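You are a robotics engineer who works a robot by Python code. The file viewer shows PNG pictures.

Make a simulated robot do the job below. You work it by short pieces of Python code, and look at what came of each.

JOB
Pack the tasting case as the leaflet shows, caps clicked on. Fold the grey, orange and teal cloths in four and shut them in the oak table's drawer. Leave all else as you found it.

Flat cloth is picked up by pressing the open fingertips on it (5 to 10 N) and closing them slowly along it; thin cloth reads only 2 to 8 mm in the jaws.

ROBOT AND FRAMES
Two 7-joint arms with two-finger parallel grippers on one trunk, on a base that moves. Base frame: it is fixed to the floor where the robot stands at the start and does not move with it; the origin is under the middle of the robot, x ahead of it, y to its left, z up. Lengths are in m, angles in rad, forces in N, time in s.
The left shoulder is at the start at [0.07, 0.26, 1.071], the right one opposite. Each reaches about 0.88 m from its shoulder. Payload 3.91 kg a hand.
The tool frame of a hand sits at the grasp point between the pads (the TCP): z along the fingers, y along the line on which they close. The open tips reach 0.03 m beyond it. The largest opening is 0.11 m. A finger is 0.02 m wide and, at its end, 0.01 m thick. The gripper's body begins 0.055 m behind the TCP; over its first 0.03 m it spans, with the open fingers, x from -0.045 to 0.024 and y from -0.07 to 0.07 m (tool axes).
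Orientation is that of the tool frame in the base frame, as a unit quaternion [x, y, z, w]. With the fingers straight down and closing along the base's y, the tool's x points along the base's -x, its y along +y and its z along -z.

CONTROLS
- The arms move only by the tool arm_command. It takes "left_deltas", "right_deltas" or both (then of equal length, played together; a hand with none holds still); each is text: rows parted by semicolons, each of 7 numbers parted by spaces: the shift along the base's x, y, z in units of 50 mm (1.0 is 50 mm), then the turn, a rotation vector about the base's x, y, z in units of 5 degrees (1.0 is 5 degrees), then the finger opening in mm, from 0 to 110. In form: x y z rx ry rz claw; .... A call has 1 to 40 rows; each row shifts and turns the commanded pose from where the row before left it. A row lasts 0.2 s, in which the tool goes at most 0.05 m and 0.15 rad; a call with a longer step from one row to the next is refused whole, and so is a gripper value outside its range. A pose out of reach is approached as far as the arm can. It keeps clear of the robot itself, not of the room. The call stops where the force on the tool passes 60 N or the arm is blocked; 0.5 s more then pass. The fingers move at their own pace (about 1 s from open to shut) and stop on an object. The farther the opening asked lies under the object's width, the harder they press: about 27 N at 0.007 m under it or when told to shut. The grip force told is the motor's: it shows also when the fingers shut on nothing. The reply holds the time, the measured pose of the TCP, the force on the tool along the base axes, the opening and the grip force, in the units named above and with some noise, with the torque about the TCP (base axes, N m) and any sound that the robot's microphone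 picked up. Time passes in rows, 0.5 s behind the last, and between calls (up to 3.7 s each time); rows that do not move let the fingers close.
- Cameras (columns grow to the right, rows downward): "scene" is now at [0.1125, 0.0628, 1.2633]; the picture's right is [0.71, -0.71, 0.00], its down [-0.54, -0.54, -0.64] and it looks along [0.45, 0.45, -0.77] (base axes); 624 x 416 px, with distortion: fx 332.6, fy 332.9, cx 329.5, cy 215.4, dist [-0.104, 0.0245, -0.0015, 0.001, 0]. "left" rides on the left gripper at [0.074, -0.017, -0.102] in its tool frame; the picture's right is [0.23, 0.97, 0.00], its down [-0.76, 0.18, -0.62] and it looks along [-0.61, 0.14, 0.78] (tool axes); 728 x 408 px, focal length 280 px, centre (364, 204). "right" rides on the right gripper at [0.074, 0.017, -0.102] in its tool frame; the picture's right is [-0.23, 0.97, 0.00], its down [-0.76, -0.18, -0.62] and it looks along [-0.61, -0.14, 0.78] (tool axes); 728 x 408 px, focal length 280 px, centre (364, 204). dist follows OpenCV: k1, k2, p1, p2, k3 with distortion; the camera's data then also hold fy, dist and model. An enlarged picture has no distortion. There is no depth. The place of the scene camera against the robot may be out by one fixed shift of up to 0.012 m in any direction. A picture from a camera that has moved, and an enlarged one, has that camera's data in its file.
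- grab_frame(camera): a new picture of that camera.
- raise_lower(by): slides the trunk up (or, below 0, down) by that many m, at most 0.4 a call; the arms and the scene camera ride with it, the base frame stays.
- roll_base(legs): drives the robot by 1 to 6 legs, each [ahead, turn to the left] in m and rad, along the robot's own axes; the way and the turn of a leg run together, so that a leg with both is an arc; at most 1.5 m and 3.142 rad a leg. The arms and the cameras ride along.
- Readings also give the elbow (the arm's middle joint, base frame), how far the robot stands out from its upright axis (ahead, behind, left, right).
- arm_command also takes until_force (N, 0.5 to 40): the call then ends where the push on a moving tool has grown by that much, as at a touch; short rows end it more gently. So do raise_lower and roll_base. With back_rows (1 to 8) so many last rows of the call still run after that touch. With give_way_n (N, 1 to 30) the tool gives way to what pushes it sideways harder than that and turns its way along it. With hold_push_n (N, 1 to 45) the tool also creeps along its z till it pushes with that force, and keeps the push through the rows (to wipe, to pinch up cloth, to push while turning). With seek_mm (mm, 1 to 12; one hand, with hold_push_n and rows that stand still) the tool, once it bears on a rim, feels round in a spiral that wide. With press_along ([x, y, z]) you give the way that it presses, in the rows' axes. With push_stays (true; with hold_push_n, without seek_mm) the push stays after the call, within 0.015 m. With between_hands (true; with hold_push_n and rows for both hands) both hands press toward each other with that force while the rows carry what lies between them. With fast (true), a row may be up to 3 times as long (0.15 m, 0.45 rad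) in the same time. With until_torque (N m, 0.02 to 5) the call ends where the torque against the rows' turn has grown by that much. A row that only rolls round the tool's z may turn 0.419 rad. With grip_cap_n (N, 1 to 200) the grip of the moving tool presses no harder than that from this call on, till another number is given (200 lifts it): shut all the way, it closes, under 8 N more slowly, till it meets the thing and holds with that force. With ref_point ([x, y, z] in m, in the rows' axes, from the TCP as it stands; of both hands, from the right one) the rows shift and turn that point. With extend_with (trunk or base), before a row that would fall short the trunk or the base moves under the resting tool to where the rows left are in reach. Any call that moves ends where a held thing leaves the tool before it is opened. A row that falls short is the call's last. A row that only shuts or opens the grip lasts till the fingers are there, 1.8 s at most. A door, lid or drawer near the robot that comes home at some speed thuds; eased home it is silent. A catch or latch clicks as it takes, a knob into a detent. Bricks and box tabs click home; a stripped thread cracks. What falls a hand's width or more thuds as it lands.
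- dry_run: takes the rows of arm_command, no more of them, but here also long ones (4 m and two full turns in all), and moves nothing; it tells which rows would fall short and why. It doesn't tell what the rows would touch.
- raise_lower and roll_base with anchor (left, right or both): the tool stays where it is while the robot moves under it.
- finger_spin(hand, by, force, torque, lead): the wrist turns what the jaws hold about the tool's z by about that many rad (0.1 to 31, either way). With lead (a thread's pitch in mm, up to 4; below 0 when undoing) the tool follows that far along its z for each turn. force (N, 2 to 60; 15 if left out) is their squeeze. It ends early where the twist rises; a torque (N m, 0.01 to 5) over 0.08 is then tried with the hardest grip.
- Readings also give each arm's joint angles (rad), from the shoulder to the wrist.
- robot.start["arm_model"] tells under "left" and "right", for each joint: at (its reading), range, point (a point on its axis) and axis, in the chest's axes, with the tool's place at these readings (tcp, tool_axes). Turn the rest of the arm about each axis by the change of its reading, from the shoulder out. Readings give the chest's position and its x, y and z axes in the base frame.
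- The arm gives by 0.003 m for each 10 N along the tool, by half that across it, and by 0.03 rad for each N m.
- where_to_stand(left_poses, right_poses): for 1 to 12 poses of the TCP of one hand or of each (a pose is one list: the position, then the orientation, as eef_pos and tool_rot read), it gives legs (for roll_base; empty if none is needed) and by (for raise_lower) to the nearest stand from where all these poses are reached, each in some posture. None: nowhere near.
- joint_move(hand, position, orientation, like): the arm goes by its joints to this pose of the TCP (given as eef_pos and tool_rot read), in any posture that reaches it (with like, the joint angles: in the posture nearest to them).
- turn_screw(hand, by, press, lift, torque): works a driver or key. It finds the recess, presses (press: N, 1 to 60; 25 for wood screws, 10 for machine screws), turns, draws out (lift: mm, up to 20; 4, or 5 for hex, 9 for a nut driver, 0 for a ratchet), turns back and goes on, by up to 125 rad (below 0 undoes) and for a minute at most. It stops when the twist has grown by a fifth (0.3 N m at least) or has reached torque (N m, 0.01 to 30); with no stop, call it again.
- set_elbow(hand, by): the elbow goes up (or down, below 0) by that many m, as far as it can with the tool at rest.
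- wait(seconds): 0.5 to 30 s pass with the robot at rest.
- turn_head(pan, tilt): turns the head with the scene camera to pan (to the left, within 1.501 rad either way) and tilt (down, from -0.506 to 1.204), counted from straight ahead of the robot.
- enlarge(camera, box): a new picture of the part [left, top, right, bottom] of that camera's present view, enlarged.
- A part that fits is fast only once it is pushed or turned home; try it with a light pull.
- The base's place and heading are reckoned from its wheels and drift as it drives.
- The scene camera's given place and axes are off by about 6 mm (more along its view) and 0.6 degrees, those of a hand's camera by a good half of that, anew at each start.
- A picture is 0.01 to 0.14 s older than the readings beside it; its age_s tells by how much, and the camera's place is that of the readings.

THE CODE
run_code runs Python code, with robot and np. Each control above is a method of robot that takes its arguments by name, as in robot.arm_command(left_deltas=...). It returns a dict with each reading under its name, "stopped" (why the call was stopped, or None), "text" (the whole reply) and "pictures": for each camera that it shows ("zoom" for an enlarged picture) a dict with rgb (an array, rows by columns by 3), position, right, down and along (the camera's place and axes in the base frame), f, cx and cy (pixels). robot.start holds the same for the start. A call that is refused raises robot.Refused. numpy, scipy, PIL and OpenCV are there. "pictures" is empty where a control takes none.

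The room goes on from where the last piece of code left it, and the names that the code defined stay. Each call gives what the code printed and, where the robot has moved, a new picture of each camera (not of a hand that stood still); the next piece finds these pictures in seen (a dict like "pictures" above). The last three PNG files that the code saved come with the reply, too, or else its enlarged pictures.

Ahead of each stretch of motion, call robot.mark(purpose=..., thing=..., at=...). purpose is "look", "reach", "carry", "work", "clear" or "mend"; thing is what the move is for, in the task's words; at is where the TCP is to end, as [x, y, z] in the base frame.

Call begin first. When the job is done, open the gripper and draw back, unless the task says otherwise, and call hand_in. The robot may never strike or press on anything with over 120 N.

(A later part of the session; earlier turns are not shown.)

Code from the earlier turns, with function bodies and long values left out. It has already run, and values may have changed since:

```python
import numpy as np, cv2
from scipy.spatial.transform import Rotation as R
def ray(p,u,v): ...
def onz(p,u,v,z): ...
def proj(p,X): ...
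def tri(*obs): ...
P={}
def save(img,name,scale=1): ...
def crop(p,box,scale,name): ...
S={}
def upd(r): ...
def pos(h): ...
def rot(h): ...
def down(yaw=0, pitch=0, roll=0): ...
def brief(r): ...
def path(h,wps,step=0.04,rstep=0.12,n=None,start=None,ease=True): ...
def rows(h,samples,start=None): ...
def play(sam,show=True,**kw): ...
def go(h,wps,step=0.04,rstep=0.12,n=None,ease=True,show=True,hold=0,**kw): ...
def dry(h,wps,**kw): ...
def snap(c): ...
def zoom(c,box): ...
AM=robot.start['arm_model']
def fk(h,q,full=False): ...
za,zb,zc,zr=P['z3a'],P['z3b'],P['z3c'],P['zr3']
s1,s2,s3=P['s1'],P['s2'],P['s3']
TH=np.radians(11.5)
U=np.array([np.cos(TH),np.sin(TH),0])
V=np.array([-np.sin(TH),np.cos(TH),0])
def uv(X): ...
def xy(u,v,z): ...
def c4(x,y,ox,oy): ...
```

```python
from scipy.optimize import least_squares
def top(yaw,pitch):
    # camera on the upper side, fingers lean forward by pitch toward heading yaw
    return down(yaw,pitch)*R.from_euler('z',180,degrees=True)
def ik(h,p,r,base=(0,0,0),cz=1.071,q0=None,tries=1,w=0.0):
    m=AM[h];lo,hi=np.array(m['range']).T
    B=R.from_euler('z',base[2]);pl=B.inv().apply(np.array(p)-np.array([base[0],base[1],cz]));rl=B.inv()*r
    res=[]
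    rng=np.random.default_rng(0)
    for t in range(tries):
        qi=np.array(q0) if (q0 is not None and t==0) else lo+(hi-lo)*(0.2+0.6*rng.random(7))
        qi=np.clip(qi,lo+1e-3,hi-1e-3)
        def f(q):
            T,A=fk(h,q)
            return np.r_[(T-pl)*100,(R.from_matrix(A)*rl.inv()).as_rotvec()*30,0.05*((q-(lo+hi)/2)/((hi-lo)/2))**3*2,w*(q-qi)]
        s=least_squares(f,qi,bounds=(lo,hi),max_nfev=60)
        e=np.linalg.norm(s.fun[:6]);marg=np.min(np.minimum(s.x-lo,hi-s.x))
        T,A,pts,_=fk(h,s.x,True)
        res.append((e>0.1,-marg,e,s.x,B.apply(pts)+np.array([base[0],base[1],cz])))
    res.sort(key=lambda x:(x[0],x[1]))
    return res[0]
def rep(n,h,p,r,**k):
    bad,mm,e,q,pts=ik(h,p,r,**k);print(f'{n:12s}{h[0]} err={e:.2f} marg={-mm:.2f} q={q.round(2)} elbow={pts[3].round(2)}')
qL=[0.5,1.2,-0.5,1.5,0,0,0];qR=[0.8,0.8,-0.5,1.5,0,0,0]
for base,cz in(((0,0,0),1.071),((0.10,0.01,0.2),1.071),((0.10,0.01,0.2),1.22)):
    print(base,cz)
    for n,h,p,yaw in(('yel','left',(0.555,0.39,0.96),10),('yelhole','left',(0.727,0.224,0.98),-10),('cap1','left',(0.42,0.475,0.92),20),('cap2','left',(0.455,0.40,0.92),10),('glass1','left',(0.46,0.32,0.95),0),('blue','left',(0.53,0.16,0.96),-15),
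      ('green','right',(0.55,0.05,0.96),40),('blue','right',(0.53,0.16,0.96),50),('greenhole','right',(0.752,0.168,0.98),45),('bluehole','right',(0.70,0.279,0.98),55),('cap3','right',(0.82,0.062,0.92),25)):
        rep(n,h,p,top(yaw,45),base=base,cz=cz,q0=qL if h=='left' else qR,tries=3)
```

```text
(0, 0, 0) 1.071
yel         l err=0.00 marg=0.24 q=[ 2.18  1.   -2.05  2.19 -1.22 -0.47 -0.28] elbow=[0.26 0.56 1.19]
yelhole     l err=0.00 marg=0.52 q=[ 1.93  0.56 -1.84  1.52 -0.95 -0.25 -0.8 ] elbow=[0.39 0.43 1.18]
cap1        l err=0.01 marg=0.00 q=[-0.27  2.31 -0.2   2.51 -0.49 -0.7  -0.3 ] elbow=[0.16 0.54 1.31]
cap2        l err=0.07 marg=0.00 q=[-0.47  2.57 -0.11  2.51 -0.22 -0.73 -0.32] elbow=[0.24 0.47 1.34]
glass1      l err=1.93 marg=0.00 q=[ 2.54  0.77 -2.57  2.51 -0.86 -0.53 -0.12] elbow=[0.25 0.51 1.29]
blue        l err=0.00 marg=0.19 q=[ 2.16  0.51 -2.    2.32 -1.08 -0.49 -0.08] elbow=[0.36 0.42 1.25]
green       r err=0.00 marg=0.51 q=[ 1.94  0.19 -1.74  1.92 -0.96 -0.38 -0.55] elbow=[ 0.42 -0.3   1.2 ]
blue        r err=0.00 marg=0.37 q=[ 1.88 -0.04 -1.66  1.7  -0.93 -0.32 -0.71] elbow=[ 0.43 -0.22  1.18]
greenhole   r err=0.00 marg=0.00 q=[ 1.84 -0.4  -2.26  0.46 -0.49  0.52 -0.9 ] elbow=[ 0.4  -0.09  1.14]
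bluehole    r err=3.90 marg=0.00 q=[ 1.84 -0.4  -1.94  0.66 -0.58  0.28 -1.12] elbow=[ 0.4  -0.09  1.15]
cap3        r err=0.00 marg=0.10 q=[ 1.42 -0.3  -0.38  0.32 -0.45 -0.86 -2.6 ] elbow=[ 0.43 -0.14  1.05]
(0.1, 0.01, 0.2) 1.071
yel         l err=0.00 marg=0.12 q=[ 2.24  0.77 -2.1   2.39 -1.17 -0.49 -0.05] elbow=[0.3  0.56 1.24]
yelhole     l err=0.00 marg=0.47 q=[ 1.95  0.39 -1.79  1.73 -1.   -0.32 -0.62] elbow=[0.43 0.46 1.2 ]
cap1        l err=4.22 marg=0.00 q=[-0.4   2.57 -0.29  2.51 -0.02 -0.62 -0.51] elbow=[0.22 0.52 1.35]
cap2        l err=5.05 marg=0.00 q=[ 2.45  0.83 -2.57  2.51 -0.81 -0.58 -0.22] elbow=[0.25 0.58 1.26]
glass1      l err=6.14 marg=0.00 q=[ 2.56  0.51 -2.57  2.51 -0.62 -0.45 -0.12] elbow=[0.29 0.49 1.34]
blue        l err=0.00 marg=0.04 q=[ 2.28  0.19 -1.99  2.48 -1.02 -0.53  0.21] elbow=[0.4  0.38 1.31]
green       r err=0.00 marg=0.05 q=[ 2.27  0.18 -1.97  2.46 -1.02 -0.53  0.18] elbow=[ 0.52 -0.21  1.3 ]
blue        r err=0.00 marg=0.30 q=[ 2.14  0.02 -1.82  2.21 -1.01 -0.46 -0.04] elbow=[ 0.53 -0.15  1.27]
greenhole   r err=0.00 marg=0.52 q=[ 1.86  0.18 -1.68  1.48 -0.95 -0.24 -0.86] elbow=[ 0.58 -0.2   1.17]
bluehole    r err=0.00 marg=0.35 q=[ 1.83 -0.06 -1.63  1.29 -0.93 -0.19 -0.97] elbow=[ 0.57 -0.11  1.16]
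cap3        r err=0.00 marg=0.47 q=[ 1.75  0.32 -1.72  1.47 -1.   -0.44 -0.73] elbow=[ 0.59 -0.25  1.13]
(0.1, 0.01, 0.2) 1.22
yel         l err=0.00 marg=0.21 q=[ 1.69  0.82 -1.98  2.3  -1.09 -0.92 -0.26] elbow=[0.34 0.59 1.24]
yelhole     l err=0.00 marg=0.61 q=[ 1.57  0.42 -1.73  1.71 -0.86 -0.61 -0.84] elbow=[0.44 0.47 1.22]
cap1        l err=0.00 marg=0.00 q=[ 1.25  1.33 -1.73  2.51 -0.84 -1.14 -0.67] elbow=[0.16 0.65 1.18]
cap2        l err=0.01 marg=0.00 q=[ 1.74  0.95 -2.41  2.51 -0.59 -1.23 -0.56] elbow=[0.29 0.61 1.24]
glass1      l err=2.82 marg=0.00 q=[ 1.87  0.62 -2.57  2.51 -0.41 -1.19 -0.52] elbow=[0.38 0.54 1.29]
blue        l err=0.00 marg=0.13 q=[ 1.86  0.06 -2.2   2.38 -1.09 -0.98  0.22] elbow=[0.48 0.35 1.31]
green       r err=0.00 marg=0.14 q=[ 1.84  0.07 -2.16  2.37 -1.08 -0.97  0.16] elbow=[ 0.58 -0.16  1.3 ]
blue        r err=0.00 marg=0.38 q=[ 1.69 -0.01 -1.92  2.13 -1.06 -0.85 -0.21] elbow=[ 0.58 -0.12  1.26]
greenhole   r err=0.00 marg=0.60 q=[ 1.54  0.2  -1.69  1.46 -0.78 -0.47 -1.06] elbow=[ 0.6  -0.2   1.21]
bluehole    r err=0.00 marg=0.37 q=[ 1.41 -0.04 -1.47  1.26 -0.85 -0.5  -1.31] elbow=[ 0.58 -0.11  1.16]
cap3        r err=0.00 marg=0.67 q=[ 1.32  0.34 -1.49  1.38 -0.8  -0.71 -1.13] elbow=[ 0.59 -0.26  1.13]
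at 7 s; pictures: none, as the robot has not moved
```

```python
for base,cz in(((0.02,0,0.2),1.071),((0.02,0,0.3),1.12)):
    print(base,cz)
    for n,h,p,yaw,pt in(('yel','left',(0.555,0.39,0.96),0,45),('yelhole','left',(0.727,0.224,0.98),-10,45),('bluehole','left',(0.70,0.279,0.98),-10,45),('cap1','left',(0.42,0.475,0.92),0,45),('cap2','left',(0.455,0.40,0.92),0,45),('glass1','left',(0.46,0.32,0.95),-10,45),('blue','left',(0.53,0.16,0.96),-15,45),
      ('cover','left',(0.62,0.57,1.05),11,62),('coverend','left',(0.69,0.21,1.17),24,62),
      ('green','right',(0.55,0.05,0.96),40,45),('blue','right',(0.53,0.16,0.96),50,45),('glass2','right',(0.49,0.235,0.95),50,45),('ghole','right',(0.682,0.168,0.97),40,45),('greenhole','right',(0.752,0.168,0.98),45,45),('bluehole','right',(0.70,0.279,0.98),50,45),('cap3','right',(0.82,0.062,0.92),25,45)):
        rep(n,h,p,top(yaw,pt),base=base,cz=cz,q0=qL if h=='left' else qR,tries=3)
```

```text
(0.02, 0, 0.2) 1.071
yel         l err=0.00 marg=0.40 q=[ 1.97  0.86 -1.81  2.06 -1.06 -0.4  -0.63] elbow=[0.23 0.58 1.17]
yelhole     l err=0.00 marg=0.50 q=[ 1.83  0.3  -1.69  1.33 -0.97 -0.24 -0.92] elbow=[0.37 0.42 1.16]
bluehole    l err=0.00 marg=0.65 q=[ 1.96  0.43 -1.92  1.5  -0.82 -0.16 -0.84] elbow=[0.34 0.46 1.2 ]
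cap1        l err=0.00 marg=0.14 q=[-0.47  2.01  0.31  2.37 -0.58 -0.42 -0.86] elbow=[0.07 0.62 1.21]
cap2        l err=0.00 marg=0.10 q=[ 1.99  1.04 -1.89  2.42 -1.1  -0.54 -0.49] elbow=[0.17 0.61 1.15]
glass1      l err=0.00 marg=0.05 q=[ 2.1   0.85 -1.92  2.46 -1.06 -0.47 -0.39] elbow=[0.22 0.58 1.2 ]
blue        l err=0.00 marg=0.32 q=[ 2.08  0.33 -1.89  2.19 -1.03 -0.46 -0.2 ] elbow=[0.34 0.43 1.24]
cover       l err=0.00 marg=0.72 q=[ 2.01  1.04 -1.84  1.66 -0.75 -0.37 -1.07] elbow=[0.17 0.61 1.16]
coverend    l err=0.00 marg=0.24 q=[ 2.35 -0.04 -2.07  1.33 -1.23 -0.2  -0.04] elbow=[0.32 0.28 1.33]
green       r err=0.00 marg=0.32 q=[ 2.07  0.35 -1.87  2.2  -1.02 -0.46 -0.25] elbow=[ 0.48 -0.28  1.24]
blue        r err=0.00 marg=0.49 q=[ 1.98  0.15 -1.77  1.97 -0.97 -0.4  -0.42] elbow=[ 0.49 -0.2   1.22]
glass2      r err=0.00 marg=0.31 q=[ 1.99 -0.09 -1.76  1.84 -1.01 -0.41 -0.31] elbow=[ 0.47 -0.11  1.22]
ghole       r err=0.00 marg=0.49 q=[ 1.84  0.12 -1.7   1.41 -0.97 -0.28 -0.79] elbow=[ 0.5  -0.18  1.17]
greenhole   r err=0.00 marg=0.49 q=[ 1.77  0.09 -1.6   1.04 -0.93 -0.12 -1.19] elbow=[ 0.51 -0.17  1.15]
bluehole    r err=0.00 marg=0.22 q=[ 1.77 -0.18 -1.59  0.81 -0.93 -0.09 -1.22] elbow=[ 0.47 -0.07  1.14]
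cap3        r err=0.00 marg=0.52 q=[ 1.64  0.21 -1.55  1.   -0.94 -0.35 -1.13] elbow=[ 0.52 -0.21  1.1 ]
(0.02, 0, 0.3) 1.12
yel         l err=0.00 marg=0.55 q=[ 1.86  0.72 -1.88  1.97 -0.89 -0.46 -0.72] elbow=[0.22 0.57 1.2 ]
yelhole     l err=0.00 marg=0.55 q=[ 1.73  0.15 -1.69  1.2  -0.88 -0.25 -1.03] elbow=[0.36 0.41 1.18]
bluehole    l err=0.00 marg=0.59 q=[ 1.74  0.31 -1.69  1.36 -0.87 -0.26 -1.04] elbow=[0.33 0.46 1.18]
cap1        l err=0.00 marg=0.24 q=[ 1.46  1.21 -1.43  2.27 -0.99 -0.52 -0.99] elbow=[0.06 0.64 1.11]
cap2        l err=0.00 marg=0.22 q=[ 1.71  0.93 -1.76  2.3  -1.01 -0.65 -0.66] elbow=[0.16 0.61 1.15]
glass1      l err=0.00 marg=0.16 q=[ 1.9   0.74 -1.9   2.36 -0.94 -0.59 -0.56] elbow=[0.22 0.58 1.21]
blue        l err=0.00 marg=0.43 q=[ 1.91  0.24 -1.84  2.09 -1.   -0.56 -0.35] elbow=[0.33 0.43 1.24]
cover       l err=0.00 marg=0.83 q=[ 1.81  0.91 -1.74  1.59 -0.64 -0.41 -1.15] elbow=[0.17 0.61 1.18]
coverend    l err=0.00 marg=0.24 q=[ 2.23 -0.13 -1.98  1.27 -1.22 -0.31 -0.07] elbow=[0.32 0.29 1.34]
green       r err=0.00 marg=0.21 q=[ 2.    0.42 -1.96  2.3  -1.04 -0.62 -0.17] elbow=[ 0.52 -0.25  1.26]
blue        r err=0.00 marg=0.44 q=[ 1.9   0.23 -1.84  2.08 -0.99 -0.56 -0.36] elbow=[ 0.52 -0.18  1.23]
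glass2      r err=0.00 marg=0.38 q=[ 1.9  -0.02 -1.84  1.93 -1.03 -0.55 -0.22] elbow=[ 0.5  -0.09  1.24]
ghole       r err=0.00 marg=0.52 q=[ 1.78  0.27 -1.75  1.56 -0.95 -0.41 -0.74] elbow=[ 0.53 -0.19  1.19]
greenhole   r err=0.00 marg=0.60 q=[ 1.72  0.27 -1.67  1.25 -0.87 -0.23 -1.1 ] elbow=[ 0.54 -0.19  1.17]
bluehole    r err=0.00 marg=0.41 q=[ 1.66  0.01 -1.55  1.05 -0.92 -0.27 -1.18] elbow=[ 0.52 -0.09  1.16]
cap3        r err=0.00 marg=0.54 q=[ 1.51  0.39 -1.46  1.18 -0.93 -0.51 -1.14] elbow=[ 0.54 -0.23  1.1 ]
at 7 s; pictures: none, as the robot has not moved
```

```python
robot.mark(purpose='reach',thing='bottles of the tasting case',at=[0.25,0.575,1.03])
r=upd(robot.raise_lower(by=0.06));brief(r)
r=upd(robot.roll_base(legs=[[0.02,0.26]]));print(r['text'])
r=upd(robot.turn_head(pan=0.2,tilt=0.70))
```

```text
t=8.0 stopped=None
 left: p=[0.3664, 0.4998, 1.0334] z=[-0.002 -0.002 -1.   ] y=[-0.     1.    -0.002] F=[0.0, -0.2, 0.0] T=[0.03, 0.0, 0.0] w=0.1099 g=0.0 elb=[0.134, 0.559, 1.357]
 right: p=[0.3467, -0.1615, 1.1384] z=[-0.002 -0.    -1.   ] y=[-0.161  0.987  0.   ] F=[-0.1, 0.0, 0.1] T=[0.0, -0.02, 0.01] w=0.1099 g=0.0 elb=[0.246, -0.401, 1.436]
clock: 9.8
left_eef_pos: [0.2453, 0.5798, 1.0344]
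left_tool_rot: [-0.13, 0.992, -0.001, 0.0]
left_ft_force: [0.0, 0.1, -0.2]
left_ft_torque: [-0.02, -0.01, 0.0]
left_gripper_width: 0.1099
left_grasp_force: 0.2
left_joint angles: [-0.141, 2.225, 0.117, 2.101, -1.161, 0.518, 2.299]
left_elbow: [0.006, 0.576, 1.357]
right_eef_pos: [0.396, -0.0647, 1.1388]
right_tool_rot: [-0.21, 0.978, 0.0, 0.0]
right_ft_force: [0.0, 0.0, -0.2]
right_ft_torque: [0.0, 0.0, 0.0]
right_gripper_width: 0.1099
right_grasp_force: 0.2
right_joint angles: [2.646, 0.459, -1.908, 2.258, -1.042, 0.838, -3.011]
right_elbow: [0.361, -0.323, 1.436]
trunk travel left (down, up): [-0.641, 0.299]
robot x, y, heading: [0.0182, 0.0038, 0.261]
stands out: [0.42, 0.28, 0.64, 0.47]
chest position: [0.0196, 0.0031, 1.131]
chest axes: [[0.9665, 0.2565, 0.0001], [-0.2565, 0.9665, -0.0006], [-0.0003, 0.0006, 1.0]]
head pan, tilt: [0.421, 0.661]
at 11 s; pictures: scene, right, left
```

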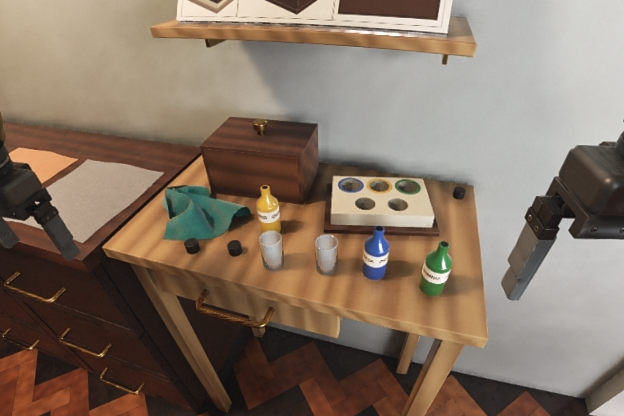

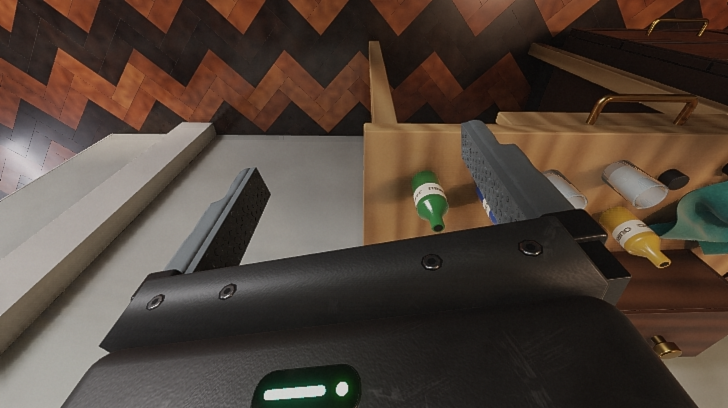

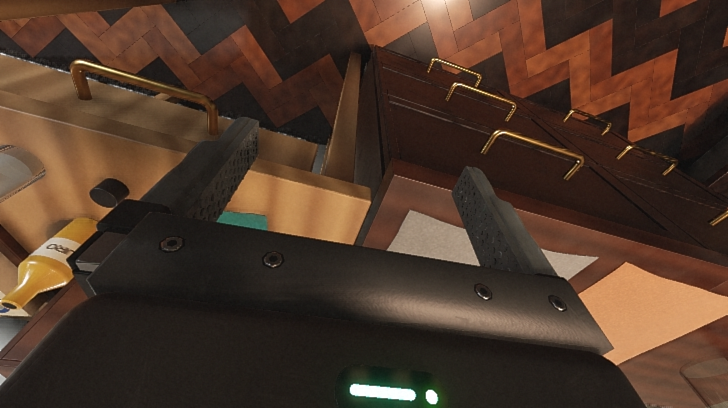

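```python
P['s4']=seen['scene'];P['r4']=seen['right'];P['l4']=seen['left']
P['z4a']=zoom('scene',[320,165,480,300]);P['z4b']=zoom('scene',[170,110,345,280])
P['zr4a']=zoom('right',[580,150,728,370]);P['zr4b']=zoom('right',[370,160,510,240]);P['zl4']=zoom('left',[0,160,150,330])
def side(names,fn):
    ims=[P[n]['rgb'] for n in names];H=sum(i.shape[0] for i in ims);W=max(i.shape[1] for i in ims)
    o=np.zeros((H,W,3),np.uint8);y=0
    for i in ims:o[y:y+i.shape[0],:i.shape[1]]=i;print('y0',y);y+=i.shape[0]
    save(o,fn)
side(['z4a','z4b'],'a.png');side(['zr4a','zr4b'],'b.png');side(['zl4'],'c.png')
```

```text
y0 0
y0 414
y0 0
y0 408
y0 0
at 11 s; pictures: a.png, b.png, c.png
```

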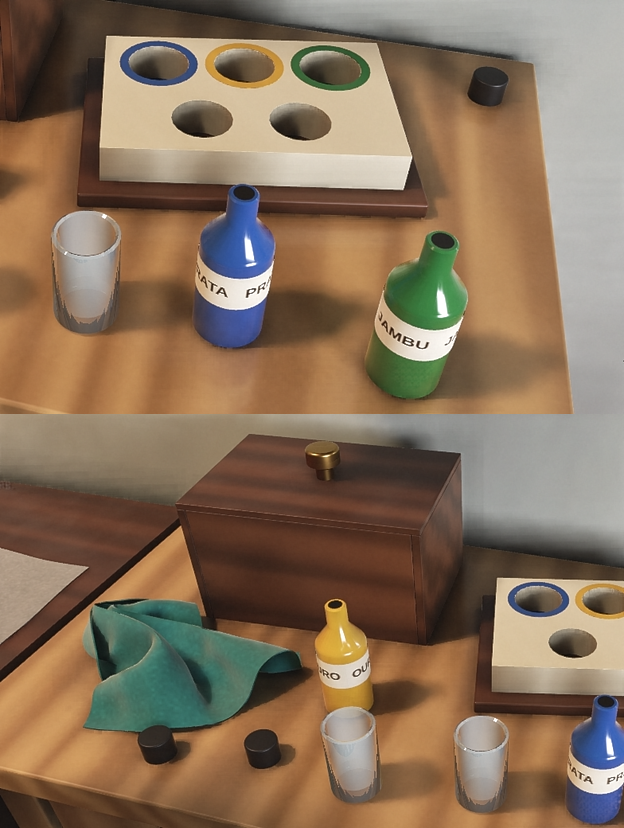

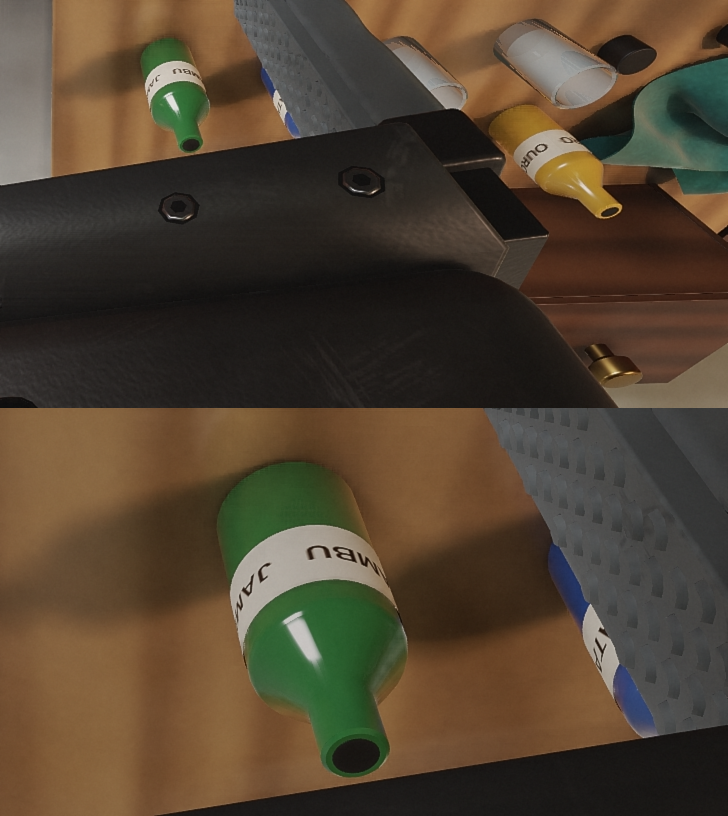

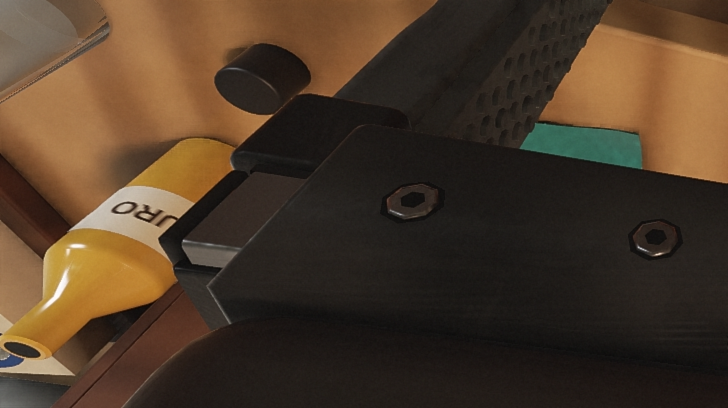

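```python
a,b,ra,rb,l=P['z4a'],P['z4b'],P['zr4a'],P['zr4b'],P['zl4']
print('yel all',tri((b,336,604-414),(ra,610,212),(l,22,350)))
print('yel l r',tri((ra,610,212),(l,22,350)))
print('green',tri((a,442,240),(rb,357,755-408)))
print('cap2 top',tri((b,262,741-414),(ra,636,61),(l,245,90)), tri((ra,636,61),(l,245,90)))
print('glass1 rim',tri((b,348,725-414),(ra,585,87)))
print('knob top',tri((b,322,449-414),(ra,622,380)))
print('blue',onz(a,243,192,0.993),'glass2',onz(a,86,233,0.956),'cap3',onz(a,489,77,0.911),'cap1',onz(b,155,737-414,0.911))
for n,(u,v) in dict(blue=(159,63),yel=(244,66),green=(330,68),gL=(202,119),gR=(301,121)).items(): print('  ',n,onz(a,u,v,0.933))
for n,(u,v) in dict(FL=(176,505),FR=(424,530),BL=(248,434),BR=(461,452)).items(): print(' cover',n,onz(b,u,v-414,1.015))
print('cover corner',tri((b,424,530-414),(ra,520,299)))
```

```text
yel all (array([0.533 , 0.3709, 0.9998]), [0.0042, 0.0013, 0.004])
yel l r (array([0.5329, 0.3691, 0.9981]), [0.002, 0.002])
green (array([0.5424, 0.0599, 0.9886]), [0.0038, 0.0038])
cap2 top (array([0.4524, 0.3947, 0.9177]), [0.0041, 0.0014, 0.0039]) (array([0.4519, 0.3932, 0.9159]), [0.002, 0.002])
glass1 rim (array([0.4634, 0.3209, 0.9587]), [0.0024, 0.0024])
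knob top (array([0.6812, 0.4847, 1.0433]), [0.0006, 0.0006])
blue [0.5326 0.1607 0.993 ] glass2 [0.5028 0.2371 0.956 ] cap3 [0.8216 0.0653 0.911 ] cap1 [0.4277 0.4815 0.911 ]
   blue [0.7003 0.2788 0.933 ]
   yel [0.7238 0.2232 0.933 ]
   green [0.7486 0.1678 0.933 ]
   gL [0.6536 0.2273 0.933 ]
   gR [0.6808 0.1678 0.933 ]
 cover FL [0.5813 0.5703 1.015 ]
 cover FR [0.6394 0.3582 1.015 ]
 cover BL [0.7258 0.6117 1.015 ]
 cover BR [0.7839 0.4006 1.015 ]
cover corner (array([0.6158, 0.3444, 1.0268]), [0.0034, 0.0034])
at 11 s; pictures: none, as the robot has not moved
```

```python
def ori(yaw,pitch,roll): return down(yaw,pitch)*R.from_euler('z',roll,degrees=True)
def hd(yaw): return np.array([np.cos(np.radians(yaw)),np.sin(np.radians(yaw)),0])
Z=np.array([0,0,1.])
green=np.array([0.545,0.057,0.895])
hov=green-0.065*hd(35)+Z*0.135
w=[((0.41,-0.05,1.125),ori(27,12,60),95),((0.44,-0.02,1.09),ori(31,28,120),80),(hov,ori(35,45,180),68)]
print(hov)
dry('right',w,rstep=0.135)
```

```text
[0.4918 0.0197 1.03  ]
every row is in reach
at 11 s; pictures: scene
```

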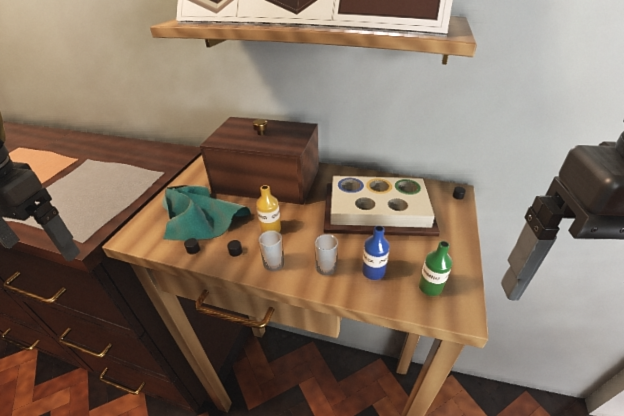

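```python
robot.mark(purpose='reach',thing='green bottle',at=[0.535,0.05,0.965])
r=go('right',w,rstep=0.135);print(S['right_joint angles'])
```

```text
t=16.7 stopped=None
 left: p=[0.2458, 0.5793, 1.0346] z=[ 0.    -0.002 -1.   ] y=[-0.256  0.967 -0.002] F=[0.1, -0.1, 0.0] T=[0.01, 0.01, 0.0] w=0.1099 g=0.1 elb=[0.006, 0.576, 1.357]
 right: p=[0.4918, 0.019, 1.029] z=[ 0.581  0.405 -0.706] y=[ 0.572 -0.82   0.   ] F=[0.0, 0.1, 0.3] T=[-0.06, -0.02, -0.02] w=0.068 g=0.0 elb=[0.418, -0.216, 1.403]
  | right joints allow a turn about the tool's z of: [2.793, -3.142]
[2.429, 0.208, -2.194, 2.505, -0.867, -0.531, 0.236]
at 17 s; pictures: scene, right
```

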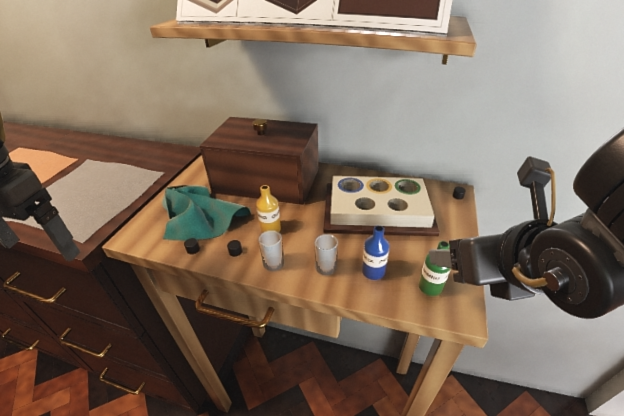

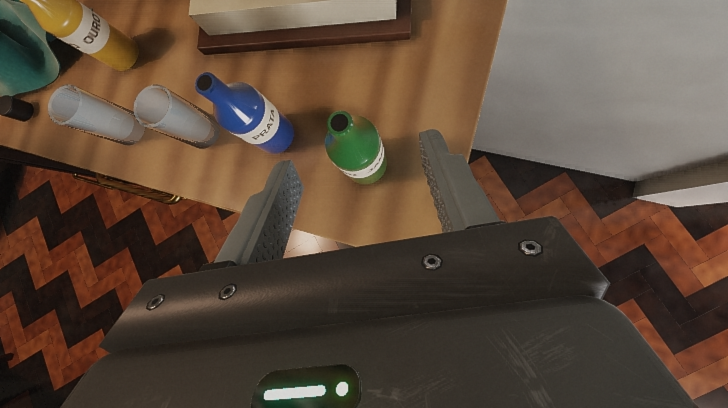

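```python
P['r5']=seen['right'];P['s5']=seen['scene']
P['zr5a']=zoom('right',[270,100,440,195]);P['zr5b']=zoom('right',[160,65,330,160]);P['zr5c']=zoom('right',[0,60,220,160])
from scipy.ndimage import map_coordinates, gaussian_filter
def circ(c,r,n=72):
    t=np.linspace(0,2*np.pi,n,endpoint=False);return np.array(c)+r*np.c_[np.cos(t),np.sin(t),0*t]
def edgepts(p,c,r,span,n=72,sign=0,ch=None,arc=None,sig=0.8):
    im=gaussian_filter(p['rgb'].astype(float),(sig,sig,0));H,W=im.shape[:2]
    if ch is not None: im=(im@np.array(ch,float))[...,None]
    rs=np.linspace(r-span,r+span,61);out=[]
    for t in np.linspace(0,2*np.pi,n,endpoint=False):
        if arc is not None and not ((np.degrees(t)-arc[0])%360<=(arc[1]-arc[0])): continue
        d=np.array([np.cos(t),np.sin(t),0]);px=proj(p,np.array(c)+rs[:,None]*d)
        if px.min()<1 or px[:,0].max()>W-2 or px[:,1].max()>H-2: continue
        v=np.stack([map_coordinates(im[...,k],[px[:,1],px[:,0]],order=1) for k in range(im.shape[2])],1)
        g=np.gradient(v,axis=0);g=np.linalg.norm(g,axis=1) if sign==0 else sign*g.sum(1)
        g=gaussian_filter(g,1.5);i=np.argmax(g)
        if 1<i<59: out.append(px[i])
    return np.array(out)
def fitc(p,c,r,span=0.003,it=3,fixr=False,**k):
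    c=np.array(c,float)
    for j in range(it):
        px=edgepts(p,c,r,span if j==0 else max(span*0.55,0.0008),**k)
        X=np.array([onz(p,u,v,c[2])[:2] for u,v in px])
        if fixr:
            s=least_squares(lambda a:np.linalg.norm(X-a[:2],axis=1)-r,c[:2],loss='cauchy',f_scale=0.0003);c[:2]=s.x
        else:
            s=least_squares(lambda a:np.linalg.norm(X-a[:2],axis=1)-a[2],[c[0],c[1],r],loss='cauchy',f_scale=0.0003);c[:2]=s.x[:2];r=s.x[2]
    return c,r,float(np.median(np.abs(s.fun))),px
def draw(p,curves,fn,pts=None,scale=1):
    im=cv2.resize(p['rgb'].copy(),None,fx=scale,fy=scale,interpolation=cv2.INTER_CUBIC)
    for C in curves:
        px=(proj(p,C)+0.5)*scale-0.5
        for u,v in px:
            if abs(u)<5000 and abs(v)<5000: cv2.circle(im,(int(round(u)),int(round(v))),1,(255,0,255),-1)
    if pts is not None:
        for u,v in pts: cv2.circle(im,(int(round(u*scale)),int(round(v*scale))),1,(0,255,255),-1)
    if fn: save(im,fn)
    return im
side(['zr5a','zr5b','zr5c'],'a.png')
```

```text
y0 0
y0 408
y0 816
at 17 s; pictures: a.png
```

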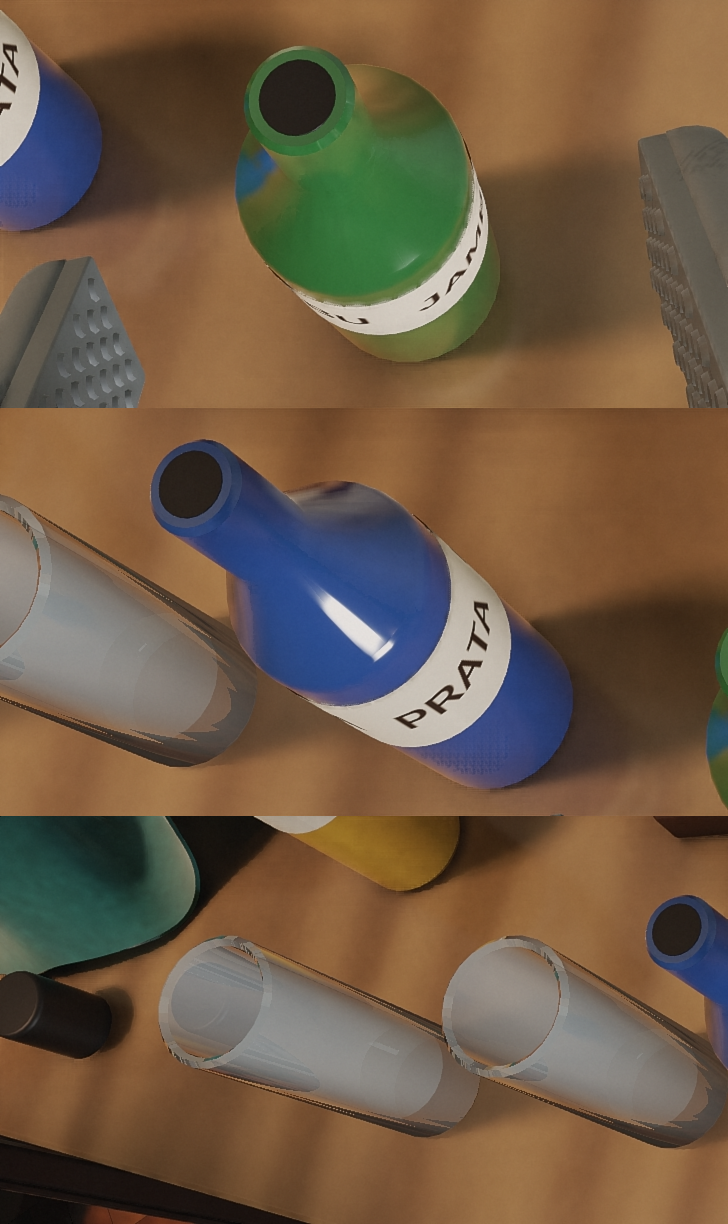

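```python
def toolpt(h,x,y,z): return pos(h)+rot(h).apply([x,y,z])
wd=S['right_gripper_width']/2
for sy in(-1,1):
    for sx in(-1,1): print(sy,sx,proj(P['zr5a'],toolpt('right',sx*0.01,sy*wd,0.03)))
OBS=[] # (cam, picture, epoch, point name, u, v, sigma px)
CAL={c:np.zeros(6) for c in('left','right','scene')}
def cor(p,cam,c=None):
    c=CAL[cam] if c is None else c
    M=np.c_[p['right'],p['down'],p['along']];U_,_,Vt=np.linalg.svd(M);M=U_@Vt
    M2=M@R.from_rotvec(c[3:]).as_matrix()
    q=dict(p);q['position']=np.array(p['position'])+M@c[:3];q['right'],q['down'],q['along']=M2.T
    return q
def ob(cam,pn,name,u,v,ep=1,sig=None): OBS.append((cam,pn,ep,name,u,v,sig or max(0.5,P[pn]['f']/280*0.35)))
PT={}
FIXED={}
def ba(samez=(),show=True):
    names=sorted({o[3] for o in OBS if o[3] not in FIXED});cams=['left','right','scene']
    for n in names:
        if n not in PT:
            oo=[(P[o[1]],o[4],o[5]) for o in OBS if o[3]==n]
            PT[n]=tri(*oo)[0] if len(oo)>1 else onz(*oo[0],0.95)
    x0=np.r_[np.concatenate([CAL[c] for c in cams]),np.zeros(3),np.concatenate([PT[n] for n in names])]
    def f(x):
        out=[];pt={n:x[21+3*i:24+3*i] for i,n in enumerate(names)};pt.update(FIXED)
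        for cam,pn,ep,n,u,v,sg in OBS:
            k=cams.index(cam);X=pt[n]
            if ep==0: X=R.from_euler('z',x[20]).apply(X)+[x[18],x[19],0]
            out+=list((proj(cor(P[pn],cam,x[6*k:6*k+6]),X)-[u,v])/sg)
        for k,(a,b) in enumerate(((0.003,0.005),(0.003,0.005),(0.006,0.009))): out+=list(x[6*k:6*k+3]/a)+list(x[6*k+3:6*k+6]/b)
        out+=[x[18]/0.004,x[19]/0.004,x[20]/0.008]
        for g in samez:
            g=[n for n in g if n in pt]
            for n in g[1:]: out.append((pt[n][2]-pt[g[0]][2])/0.0002)
        return np.array(out)
    s=least_squares(f,x0,loss='soft_l1',x_scale=0.001);x=s.x
    for k,c in enumerate(cams): CAL[c]=x[6*k:6*k+6]
    for i,n in enumerate(names): PT[n]=x[21+3*i:24+3*i]
    C=np.sqrt(np.diag(np.linalg.pinv(s.jac.T@s.jac)))
    if show:
        for k,c in enumerate(cams): print(c,CAL[c],'+-',C[6*k:6*k+6])
        print('epoch0',x[18:21])
        for i,n in enumerate(names): print(f'{n:10s}',PT[n],'+-',C[21+3*i:24+3*i])
        e=np.linalg.norm(s.fun[:2*len(OBS)].reshape(-1,2),axis=1)
        print('worst',[(OBS[i][1],OBS[i][3],round(e[i],1)) for i in np.argsort(-e)[:5]],'med',np.median(e))
for n,u,v in(('gtop',442,240),('btop',243,192),('glass2',86,233),('hb',159,63),('hy',244,66),('hg',330,68),('hL',202,119),('hR',301,121),('fFL',100,148),('fFR',412,156)): ob('scene','z4a',n,u,v)
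for n,u,v in(('ytop',336,190),('cap2',262,327),('glass1',348,311),('knob',322,35)): ob('scene','z4b',n,u,v)
for n,u,v in(('ytop',610,212),('cap2',636,61),('glass1',585,87),('knob',622,380)): ob('right','zr4a',n,u,v)
ob('right','zr4b','gtop',357,347)
for n,u,v in(('ytop',22,350),('cap2',245,90)): ob('left','zl4',n,u,v)
ob('right','zr5a','gtop',297,97.5);ob('right','zr5b','btop',190.5,75.5)
ob('right','zr5c','glass1',215,185);ob('right','zr5c','glass2',505,190)
for n,u,v in(('btop',236,213),('hb',139,103),('hy',238,104),('hg',336,104),('hL',189,159),('hR',303,160),('fFL',71,192),('fFR',432,193),('gtop',468,257)): ob('scene','z3a',n,u,v,ep=0)
for n,u,v in(('btop',612,260),('hb',556,347),('hL',511,306),('fFL',656,242)): ob('right','zr3',n,u,v,ep=0)
SZ=[('gtop','btop','ytop'),('glass1','glass2'),('hb','hy','hg','hL','hR','fFL','fFR','fBL','fBR'),('cap1','cap2','cap3')]
ba(SZ)
```

```text
-1 -1 [180.6881 372.6354]
-1 1 [126.2189 244.348 ]
1 -1 [689.3765 272.3267]
1 1 [675.3052 126.5657]
left [ 0.0021  0.0009  0.0001 -0.0006  0.0013 -0.0015] +- [0.0033 0.0021 0.0024 0.0047 0.0049 0.0048]
right [ 0.0048  0.0002 -0.0011  0.0039 -0.0049 -0.0042] +- [0.0007 0.0013 0.0023 0.004  0.0021 0.0038]
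scene [ 0.0009  0.0095 -0.0063  0.0042  0.0014  0.0036] +- [0.0033 0.003  0.0027 0.0055 0.0052 0.0036]
epoch0 [ 0.0005 -0.0011  0.0002]
btop       [0.5179 0.1533 0.9972] +- [0.0012 0.0014 0.0025]
cap2       [0.4507 0.3955 0.9149] +- [0.0018 0.0023 0.0028]
fFL        [0.5845 0.2668 0.9364] +- [0.0022 0.002  0.0027]
fFR        [0.6626 0.0874 0.9364] +- [0.0026 0.0015 0.0027]
glass1     [0.4574 0.3163 0.9595] +- [0.0014 0.0023 0.0028]
glass2     [0.49   0.2291 0.9595] +- [0.0012 0.0018 0.0028]
gtop       [0.5276 0.0552 0.9972] +- [0.0011 0.0009 0.0025]
hL         [0.6407 0.2197 0.9364] +- [0.0024 0.0018 0.0027]
hR         [0.6665 0.1607 0.9364] +- [0.0027 0.0017 0.0027]
hb         [0.6874 0.2711 0.9364] +- [0.0029 0.0022 0.0027]
hg         [0.7347 0.1605 0.9364] +- [0.0033 0.002  0.0027]
hy         [0.7105 0.2153 0.9364] +- [0.0032 0.0021 0.0027]
knob       [0.6723 0.4769 1.0438] +- [0.0039 0.0046 0.0029]
ytop       [0.5314 0.372  0.9972] +- [0.002  0.0022 0.0025]
worst [('zr3', 'btop', np.float64(0.8)), ('z3a', 'hL', np.float64(0.7)), ('z3a', 'fFL', np.float64(0.7)), ('z4a', 'hb', np.float64(0.7)), ('z4b', 'ytop', np.float64(0.6))] med 0.3492764882581662
at 17 s; pictures: none, as the robot has not moved
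```

```python
for n,(x,y),(u,v) in(('f1',(0.0095,-wd),(91,256)),('f2',(-0.0095,-wd),(146,378)),('f3',(0.0095,wd),(639,141))):
    FIXED['r5'+n]=toolpt('right',x,y,0.03);ob('right','zr5a','r5'+n,u,v,sig=3)
ba(SZ)
q=cor(P['zr5a'],'right');g=PT['gtop']
print('mouth',fitc(q,g,0.005,0.002)[:3])
ims=[]
for nm,pn in(('gtop','zr5a'),('btop','zr5b')):
    q=cor(P[pn],'right');g=PT[nm]
    ims.append(draw(q,[circ(g-Z*0.001,0.008),circ(g-Z*0.035,0.02),circ(g-Z*0.1,0.02)],None))
save(np.vstack(ims),'a.png',1.5)
```

```text
left [ 0.0025  0.0008  0.0015 -0.0004  0.0029 -0.0012] +- [0.0033 0.0019 0.0023 0.0047 0.0054 0.0046]
right [ 0.0053 -0.0009  0.0006  0.0025 -0.0055 -0.0035] +- [0.0004 0.0005 0.0008 0.0028 0.0016 0.0029]
scene [ 0.0008  0.0108 -0.0046  0.0054  0.0015  0.0037] +- [0.0033 0.0026 0.0019 0.0048 0.0051 0.0033]
epoch0 [ 0.0006 -0.001   0.0002]
btop       [0.5189 0.1538 0.9953] +- [0.0006 0.0012 0.0014]
cap2       [0.4519 0.3963 0.9128] +- [0.0012 0.0021 0.0016]
fFL        [0.5858 0.2675 0.9344] +- [0.0016 0.0018 0.0015]
fFR        [0.664  0.0878 0.9344] +- [0.0021 0.0013 0.0015]
glass1     [0.4584 0.3168 0.9576] +- [0.0009 0.0021 0.0017]
glass2     [0.491  0.2295 0.9576] +- [0.0007 0.0017 0.0017]
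gtop       [0.5286 0.0556 0.9953] +- [0.0005 0.0006 0.0014]
hL         [0.6422 0.2204 0.9343] +- [0.0018 0.0016 0.0015]
hR         [0.668  0.1613 0.9344] +- [0.0022 0.0015 0.0015]
hb         [0.6891 0.2719 0.9344] +- [0.0022 0.0019 0.0015]
hg         [0.7364 0.161  0.9344] +- [0.0027 0.0018 0.0015]
hy         [0.7122 0.216  0.9344] +- [0.0026 0.0019 0.0015]
knob       [0.6737 0.4779 1.0421] +- [0.0034 0.0044 0.002 ]
ytop       [0.5327 0.3728 0.9953] +- [0.0013 0.0019 0.0014]
worst [('zr3', 'btop', np.float64(0.9)), ('z3a', 'hL', np.float64(0.7)), ('z3a', 'fFL', np.float64(0.7)), ('z4a', 'hb', np.float64(0.7)), ('z4b', 'ytop', np.float64(0.7))] med 0.35116966558605855
mouth (array([0.5286, 0.0557, 0.9953]), np.float64(0.005513717668297158), 5.0163737206356494e-06)
at 17 s; pictures: a.png
```

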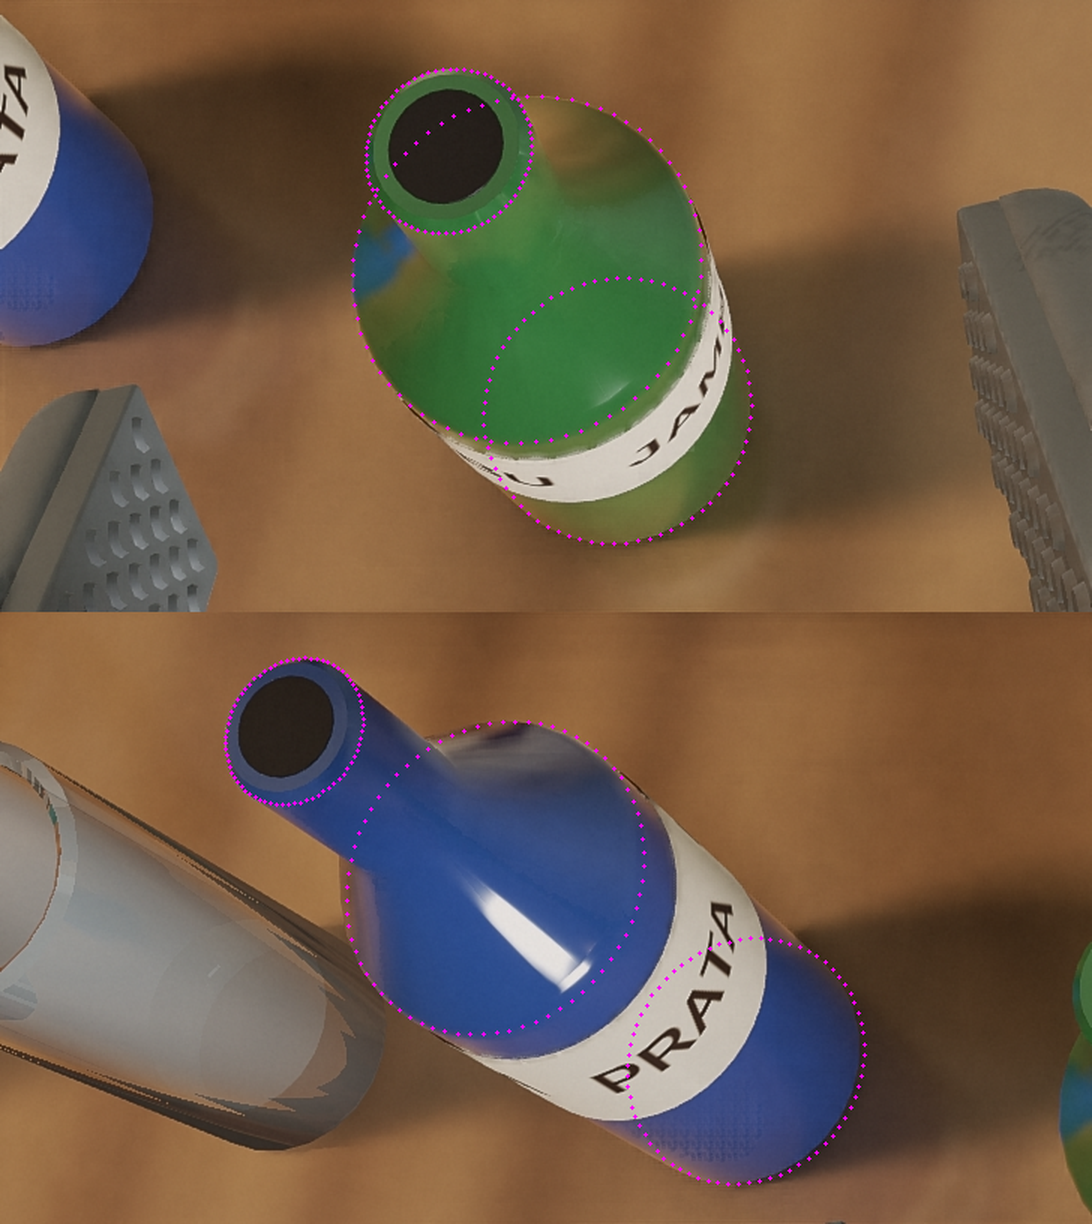

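```python
ZT=0.894
def cmdpose(h): return CMD[h]
g=PT['gtop'].copy();g[2]=ZT+0.066
tg=g-0.010*hd(35)
robot.mark(purpose='reach',thing='green bottle',at=tg.tolist())
s=path('right',[(tg-0.018*hd(35)+Z*0.035,top(35,45),64),(tg,top(35,45),62)],step=0.025)
s+=[(tg,top(35,45),62),(tg,top(35,45),30)]
r=play({'right':s})
P['zr6']=zoom('right',[270,100,470,215])
```

```text
t=19.0 stopped=None
 left: p=[0.2457, 0.5794, 1.0346] z=[ 0.    -0.002 -1.   ] y=[-0.256  0.967 -0.002] F=[-0.1, 0.0, 0.0] T=[0.01, -0.02, -0.01] w=0.1099 g=0.0 elb=[0.006, 0.576, 1.357]
 right: p=[0.5197, 0.0502, 0.9606] z=[ 0.58   0.404 -0.707] y=[ 0.573 -0.819  0.002] F=[-0.1, 0.3, 0.2] T=[-0.1, -0.03, -0.06] w=0.0389 g=24.5 elb=[0.469, -0.1771, 1.336]
  | right joints allow a turn about the tool's z of: [2.793, -3.142]
at 19 s; pictures: scene, right, 041_zoom.png
```

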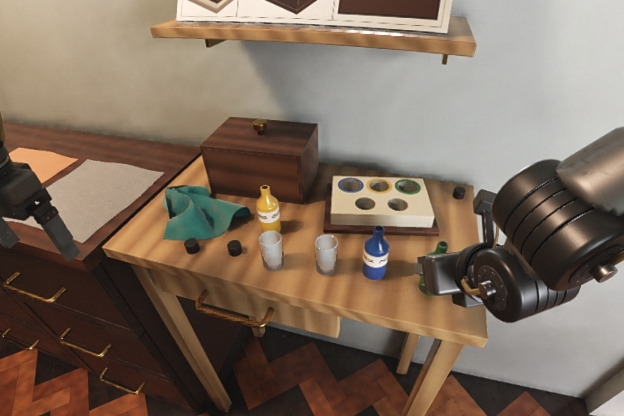

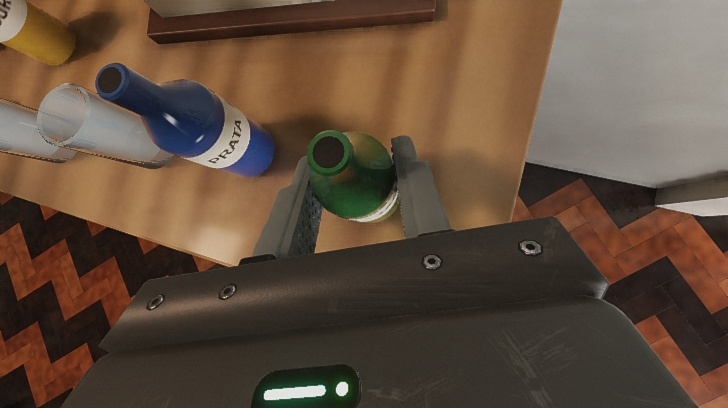

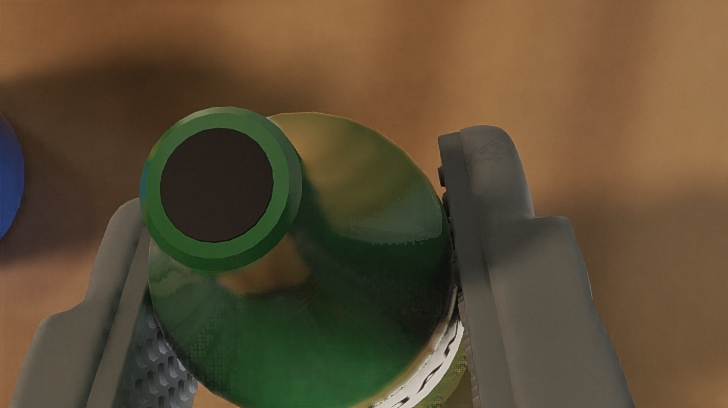

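```python
def inhand(h,X): return rot(h).inv().apply(np.array(X)-pos(h))
def addc(cam,pn,name,r,span=0.002,c=None,**k):
    q=cor(P[pn],cam);c0=PT[name] if c is None else c
    cc,rr,e,px=fitc(q,c0,r,span,**k);u,v=proj(q,cc);ob(cam,pn,name,u,v)
    print(name,cc,round(rr,5),round(e,5),len(px));return cc
P['zr6b']=zoom('right',[30,50,200,145])
c,rr,e,_=fitc(cor(P['zr6'],'right'),PT['gtop'],0.0055,0.0012);print(c,rr,e)
HOLD=inhand('right',c);print('mouth in hand',HOLD)
addc('right','zr6b','btop',0.0055,0.0012)
hg=PT['hg'].copy()
t1=np.array([hg[0],hg[1],1.016])-0.082*hd(35)
robot.mark(purpose='carry',thing='green bottle',at=(np.array([hg[0],hg[1],0.972])-0.01*hd(35)).tolist())
r=go('right',[(tg+Z*0.03,top(35,45)),(tg+Z*0.056+0.03*hd(30),top(35,45)),(t1,top(35,45))],step=0.035)
```

```text
[0.5283 0.0559 0.9953] 0.0058197561927314624 0.00019623789793729758
mouth in hand [ 0.0318  0.0003 -0.0172]
btop [0.5188 0.1542 0.9953] 0.0056 3e-05 72
t=21.3 stopped=None
 left: p=[0.2458, 0.5794, 1.0347] z=[ 0.    -0.002 -1.   ] y=[-0.256  0.967 -0.002] F=[0.1, -0.1, -0.1] T=[0.01, 0.02, 0.0] w=0.1099 g=0.0 elb=[0.005, 0.576, 1.357]
 right: p=[0.67, 0.1136, 1.0154] z=[ 0.575  0.408 -0.709] y=[ 0.575 -0.818 -0.005] F=[-0.3, 0.4, -1.1] T=[-0.09, -0.04, -0.05] w=0.0389 g=24.1 elb=[0.486, -0.202, 1.312]
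  | right joints allow a turn about the tool's z of: [3.665, -2.793]
at 21 s; pictures: scene, right, 043_zoom.png
```

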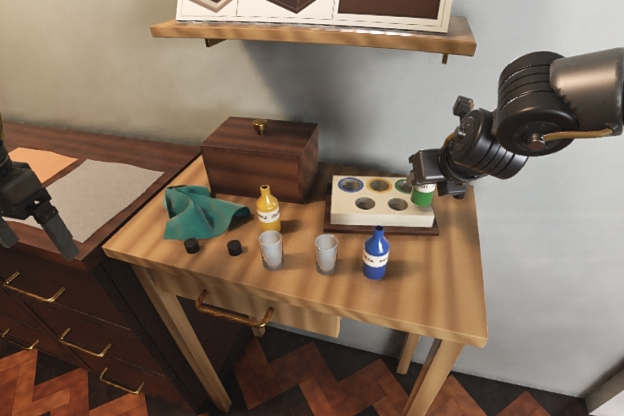

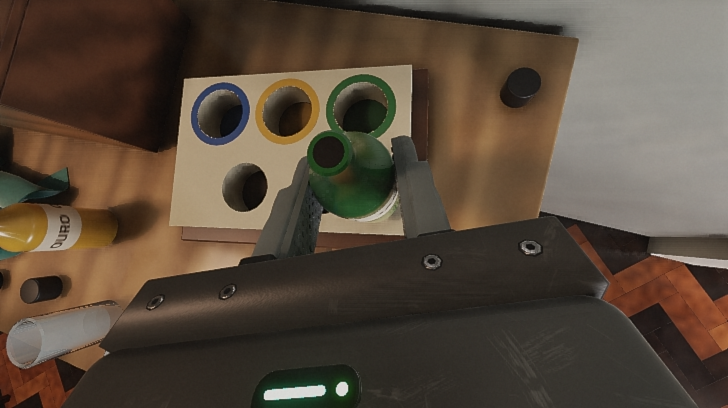

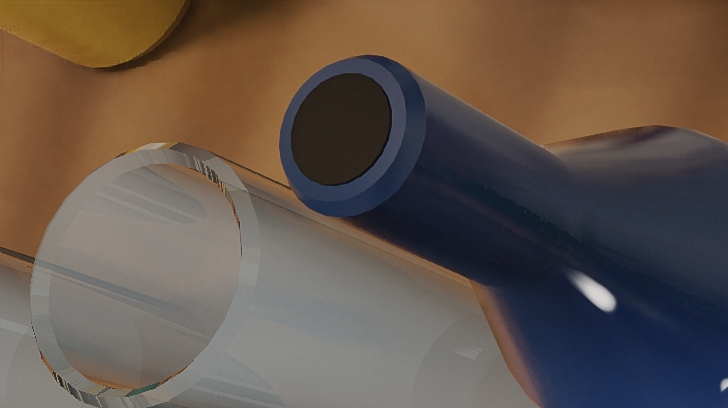

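```python
P['r7']=seen['right'];P['s7']=seen['scene']
P['zr7a']=zoom('right',[160,55,440,240]);P['zr7b']=zoom('right',[300,60,450,150]);P['zr7c']=zoom('right',[460,30,600,120]);P['zr7d']=zoom('right',[270,100,470,215]);P['zr7e']=zoom('right',[170,70,330,160])
q=cor(P['zr7a'],'right')
for n in('hb','hy','hg'):
    for rr in(0.0215,0.027):
        print(n,fitc(q,PT[n],rr,0.003)[:3])
print('hL',fitc(q,PT['hL'],0.02,0.003)[:3])
c2,rr,e,px=fitc(cor(P['zr7d'],'right'),pos('right')+rot('right').apply(HOLD),0.0055,0.0008,ch=(0,1,0),sign=1);print(inhand('right',c2),rr,e)
im=draw(q,[circ(PT[n],0.0215) for n in('hb','hy','hg')]+[circ(PT['hL'],0.02)],None)
save(np.vstack([im,P['zr7b']['rgb'],P['zr7c']['rgb']]),'a.png')
```

```text
hb (array([0.687 , 0.2712, 0.9344]), np.float64(0.02126595065127125), 0.0001054238932856888)
hb (array([0.6868, 0.2712, 0.9344]), np.float64(0.027722989215699267), 5.7619004132761914e-05)
hy (array([0.7111, 0.2156, 0.9344]), np.float64(0.02121904509144334), 0.00010786878414791035)
hy (array([0.7111, 0.2157, 0.9344]), np.float64(0.02771800499164104), 5.661258267754786e-05)
hg (array([0.7354, 0.1602, 0.9344]), np.float64(0.02127840212263738), 0.0001604759002153261)
hg (array([0.7352, 0.1601, 0.9344]), np.float64(0.027650853042507716), 5.601947973107868e-05)
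hL (array([0.6408, 0.2202, 0.9343]), np.float64(0.02012671730202649), 9.684992739260323e-05)
[ 0.0322 -0.001  -0.0169] 0.005557850325742159 1.6245568155940932e-05
at 21 s; pictures: a.png
```

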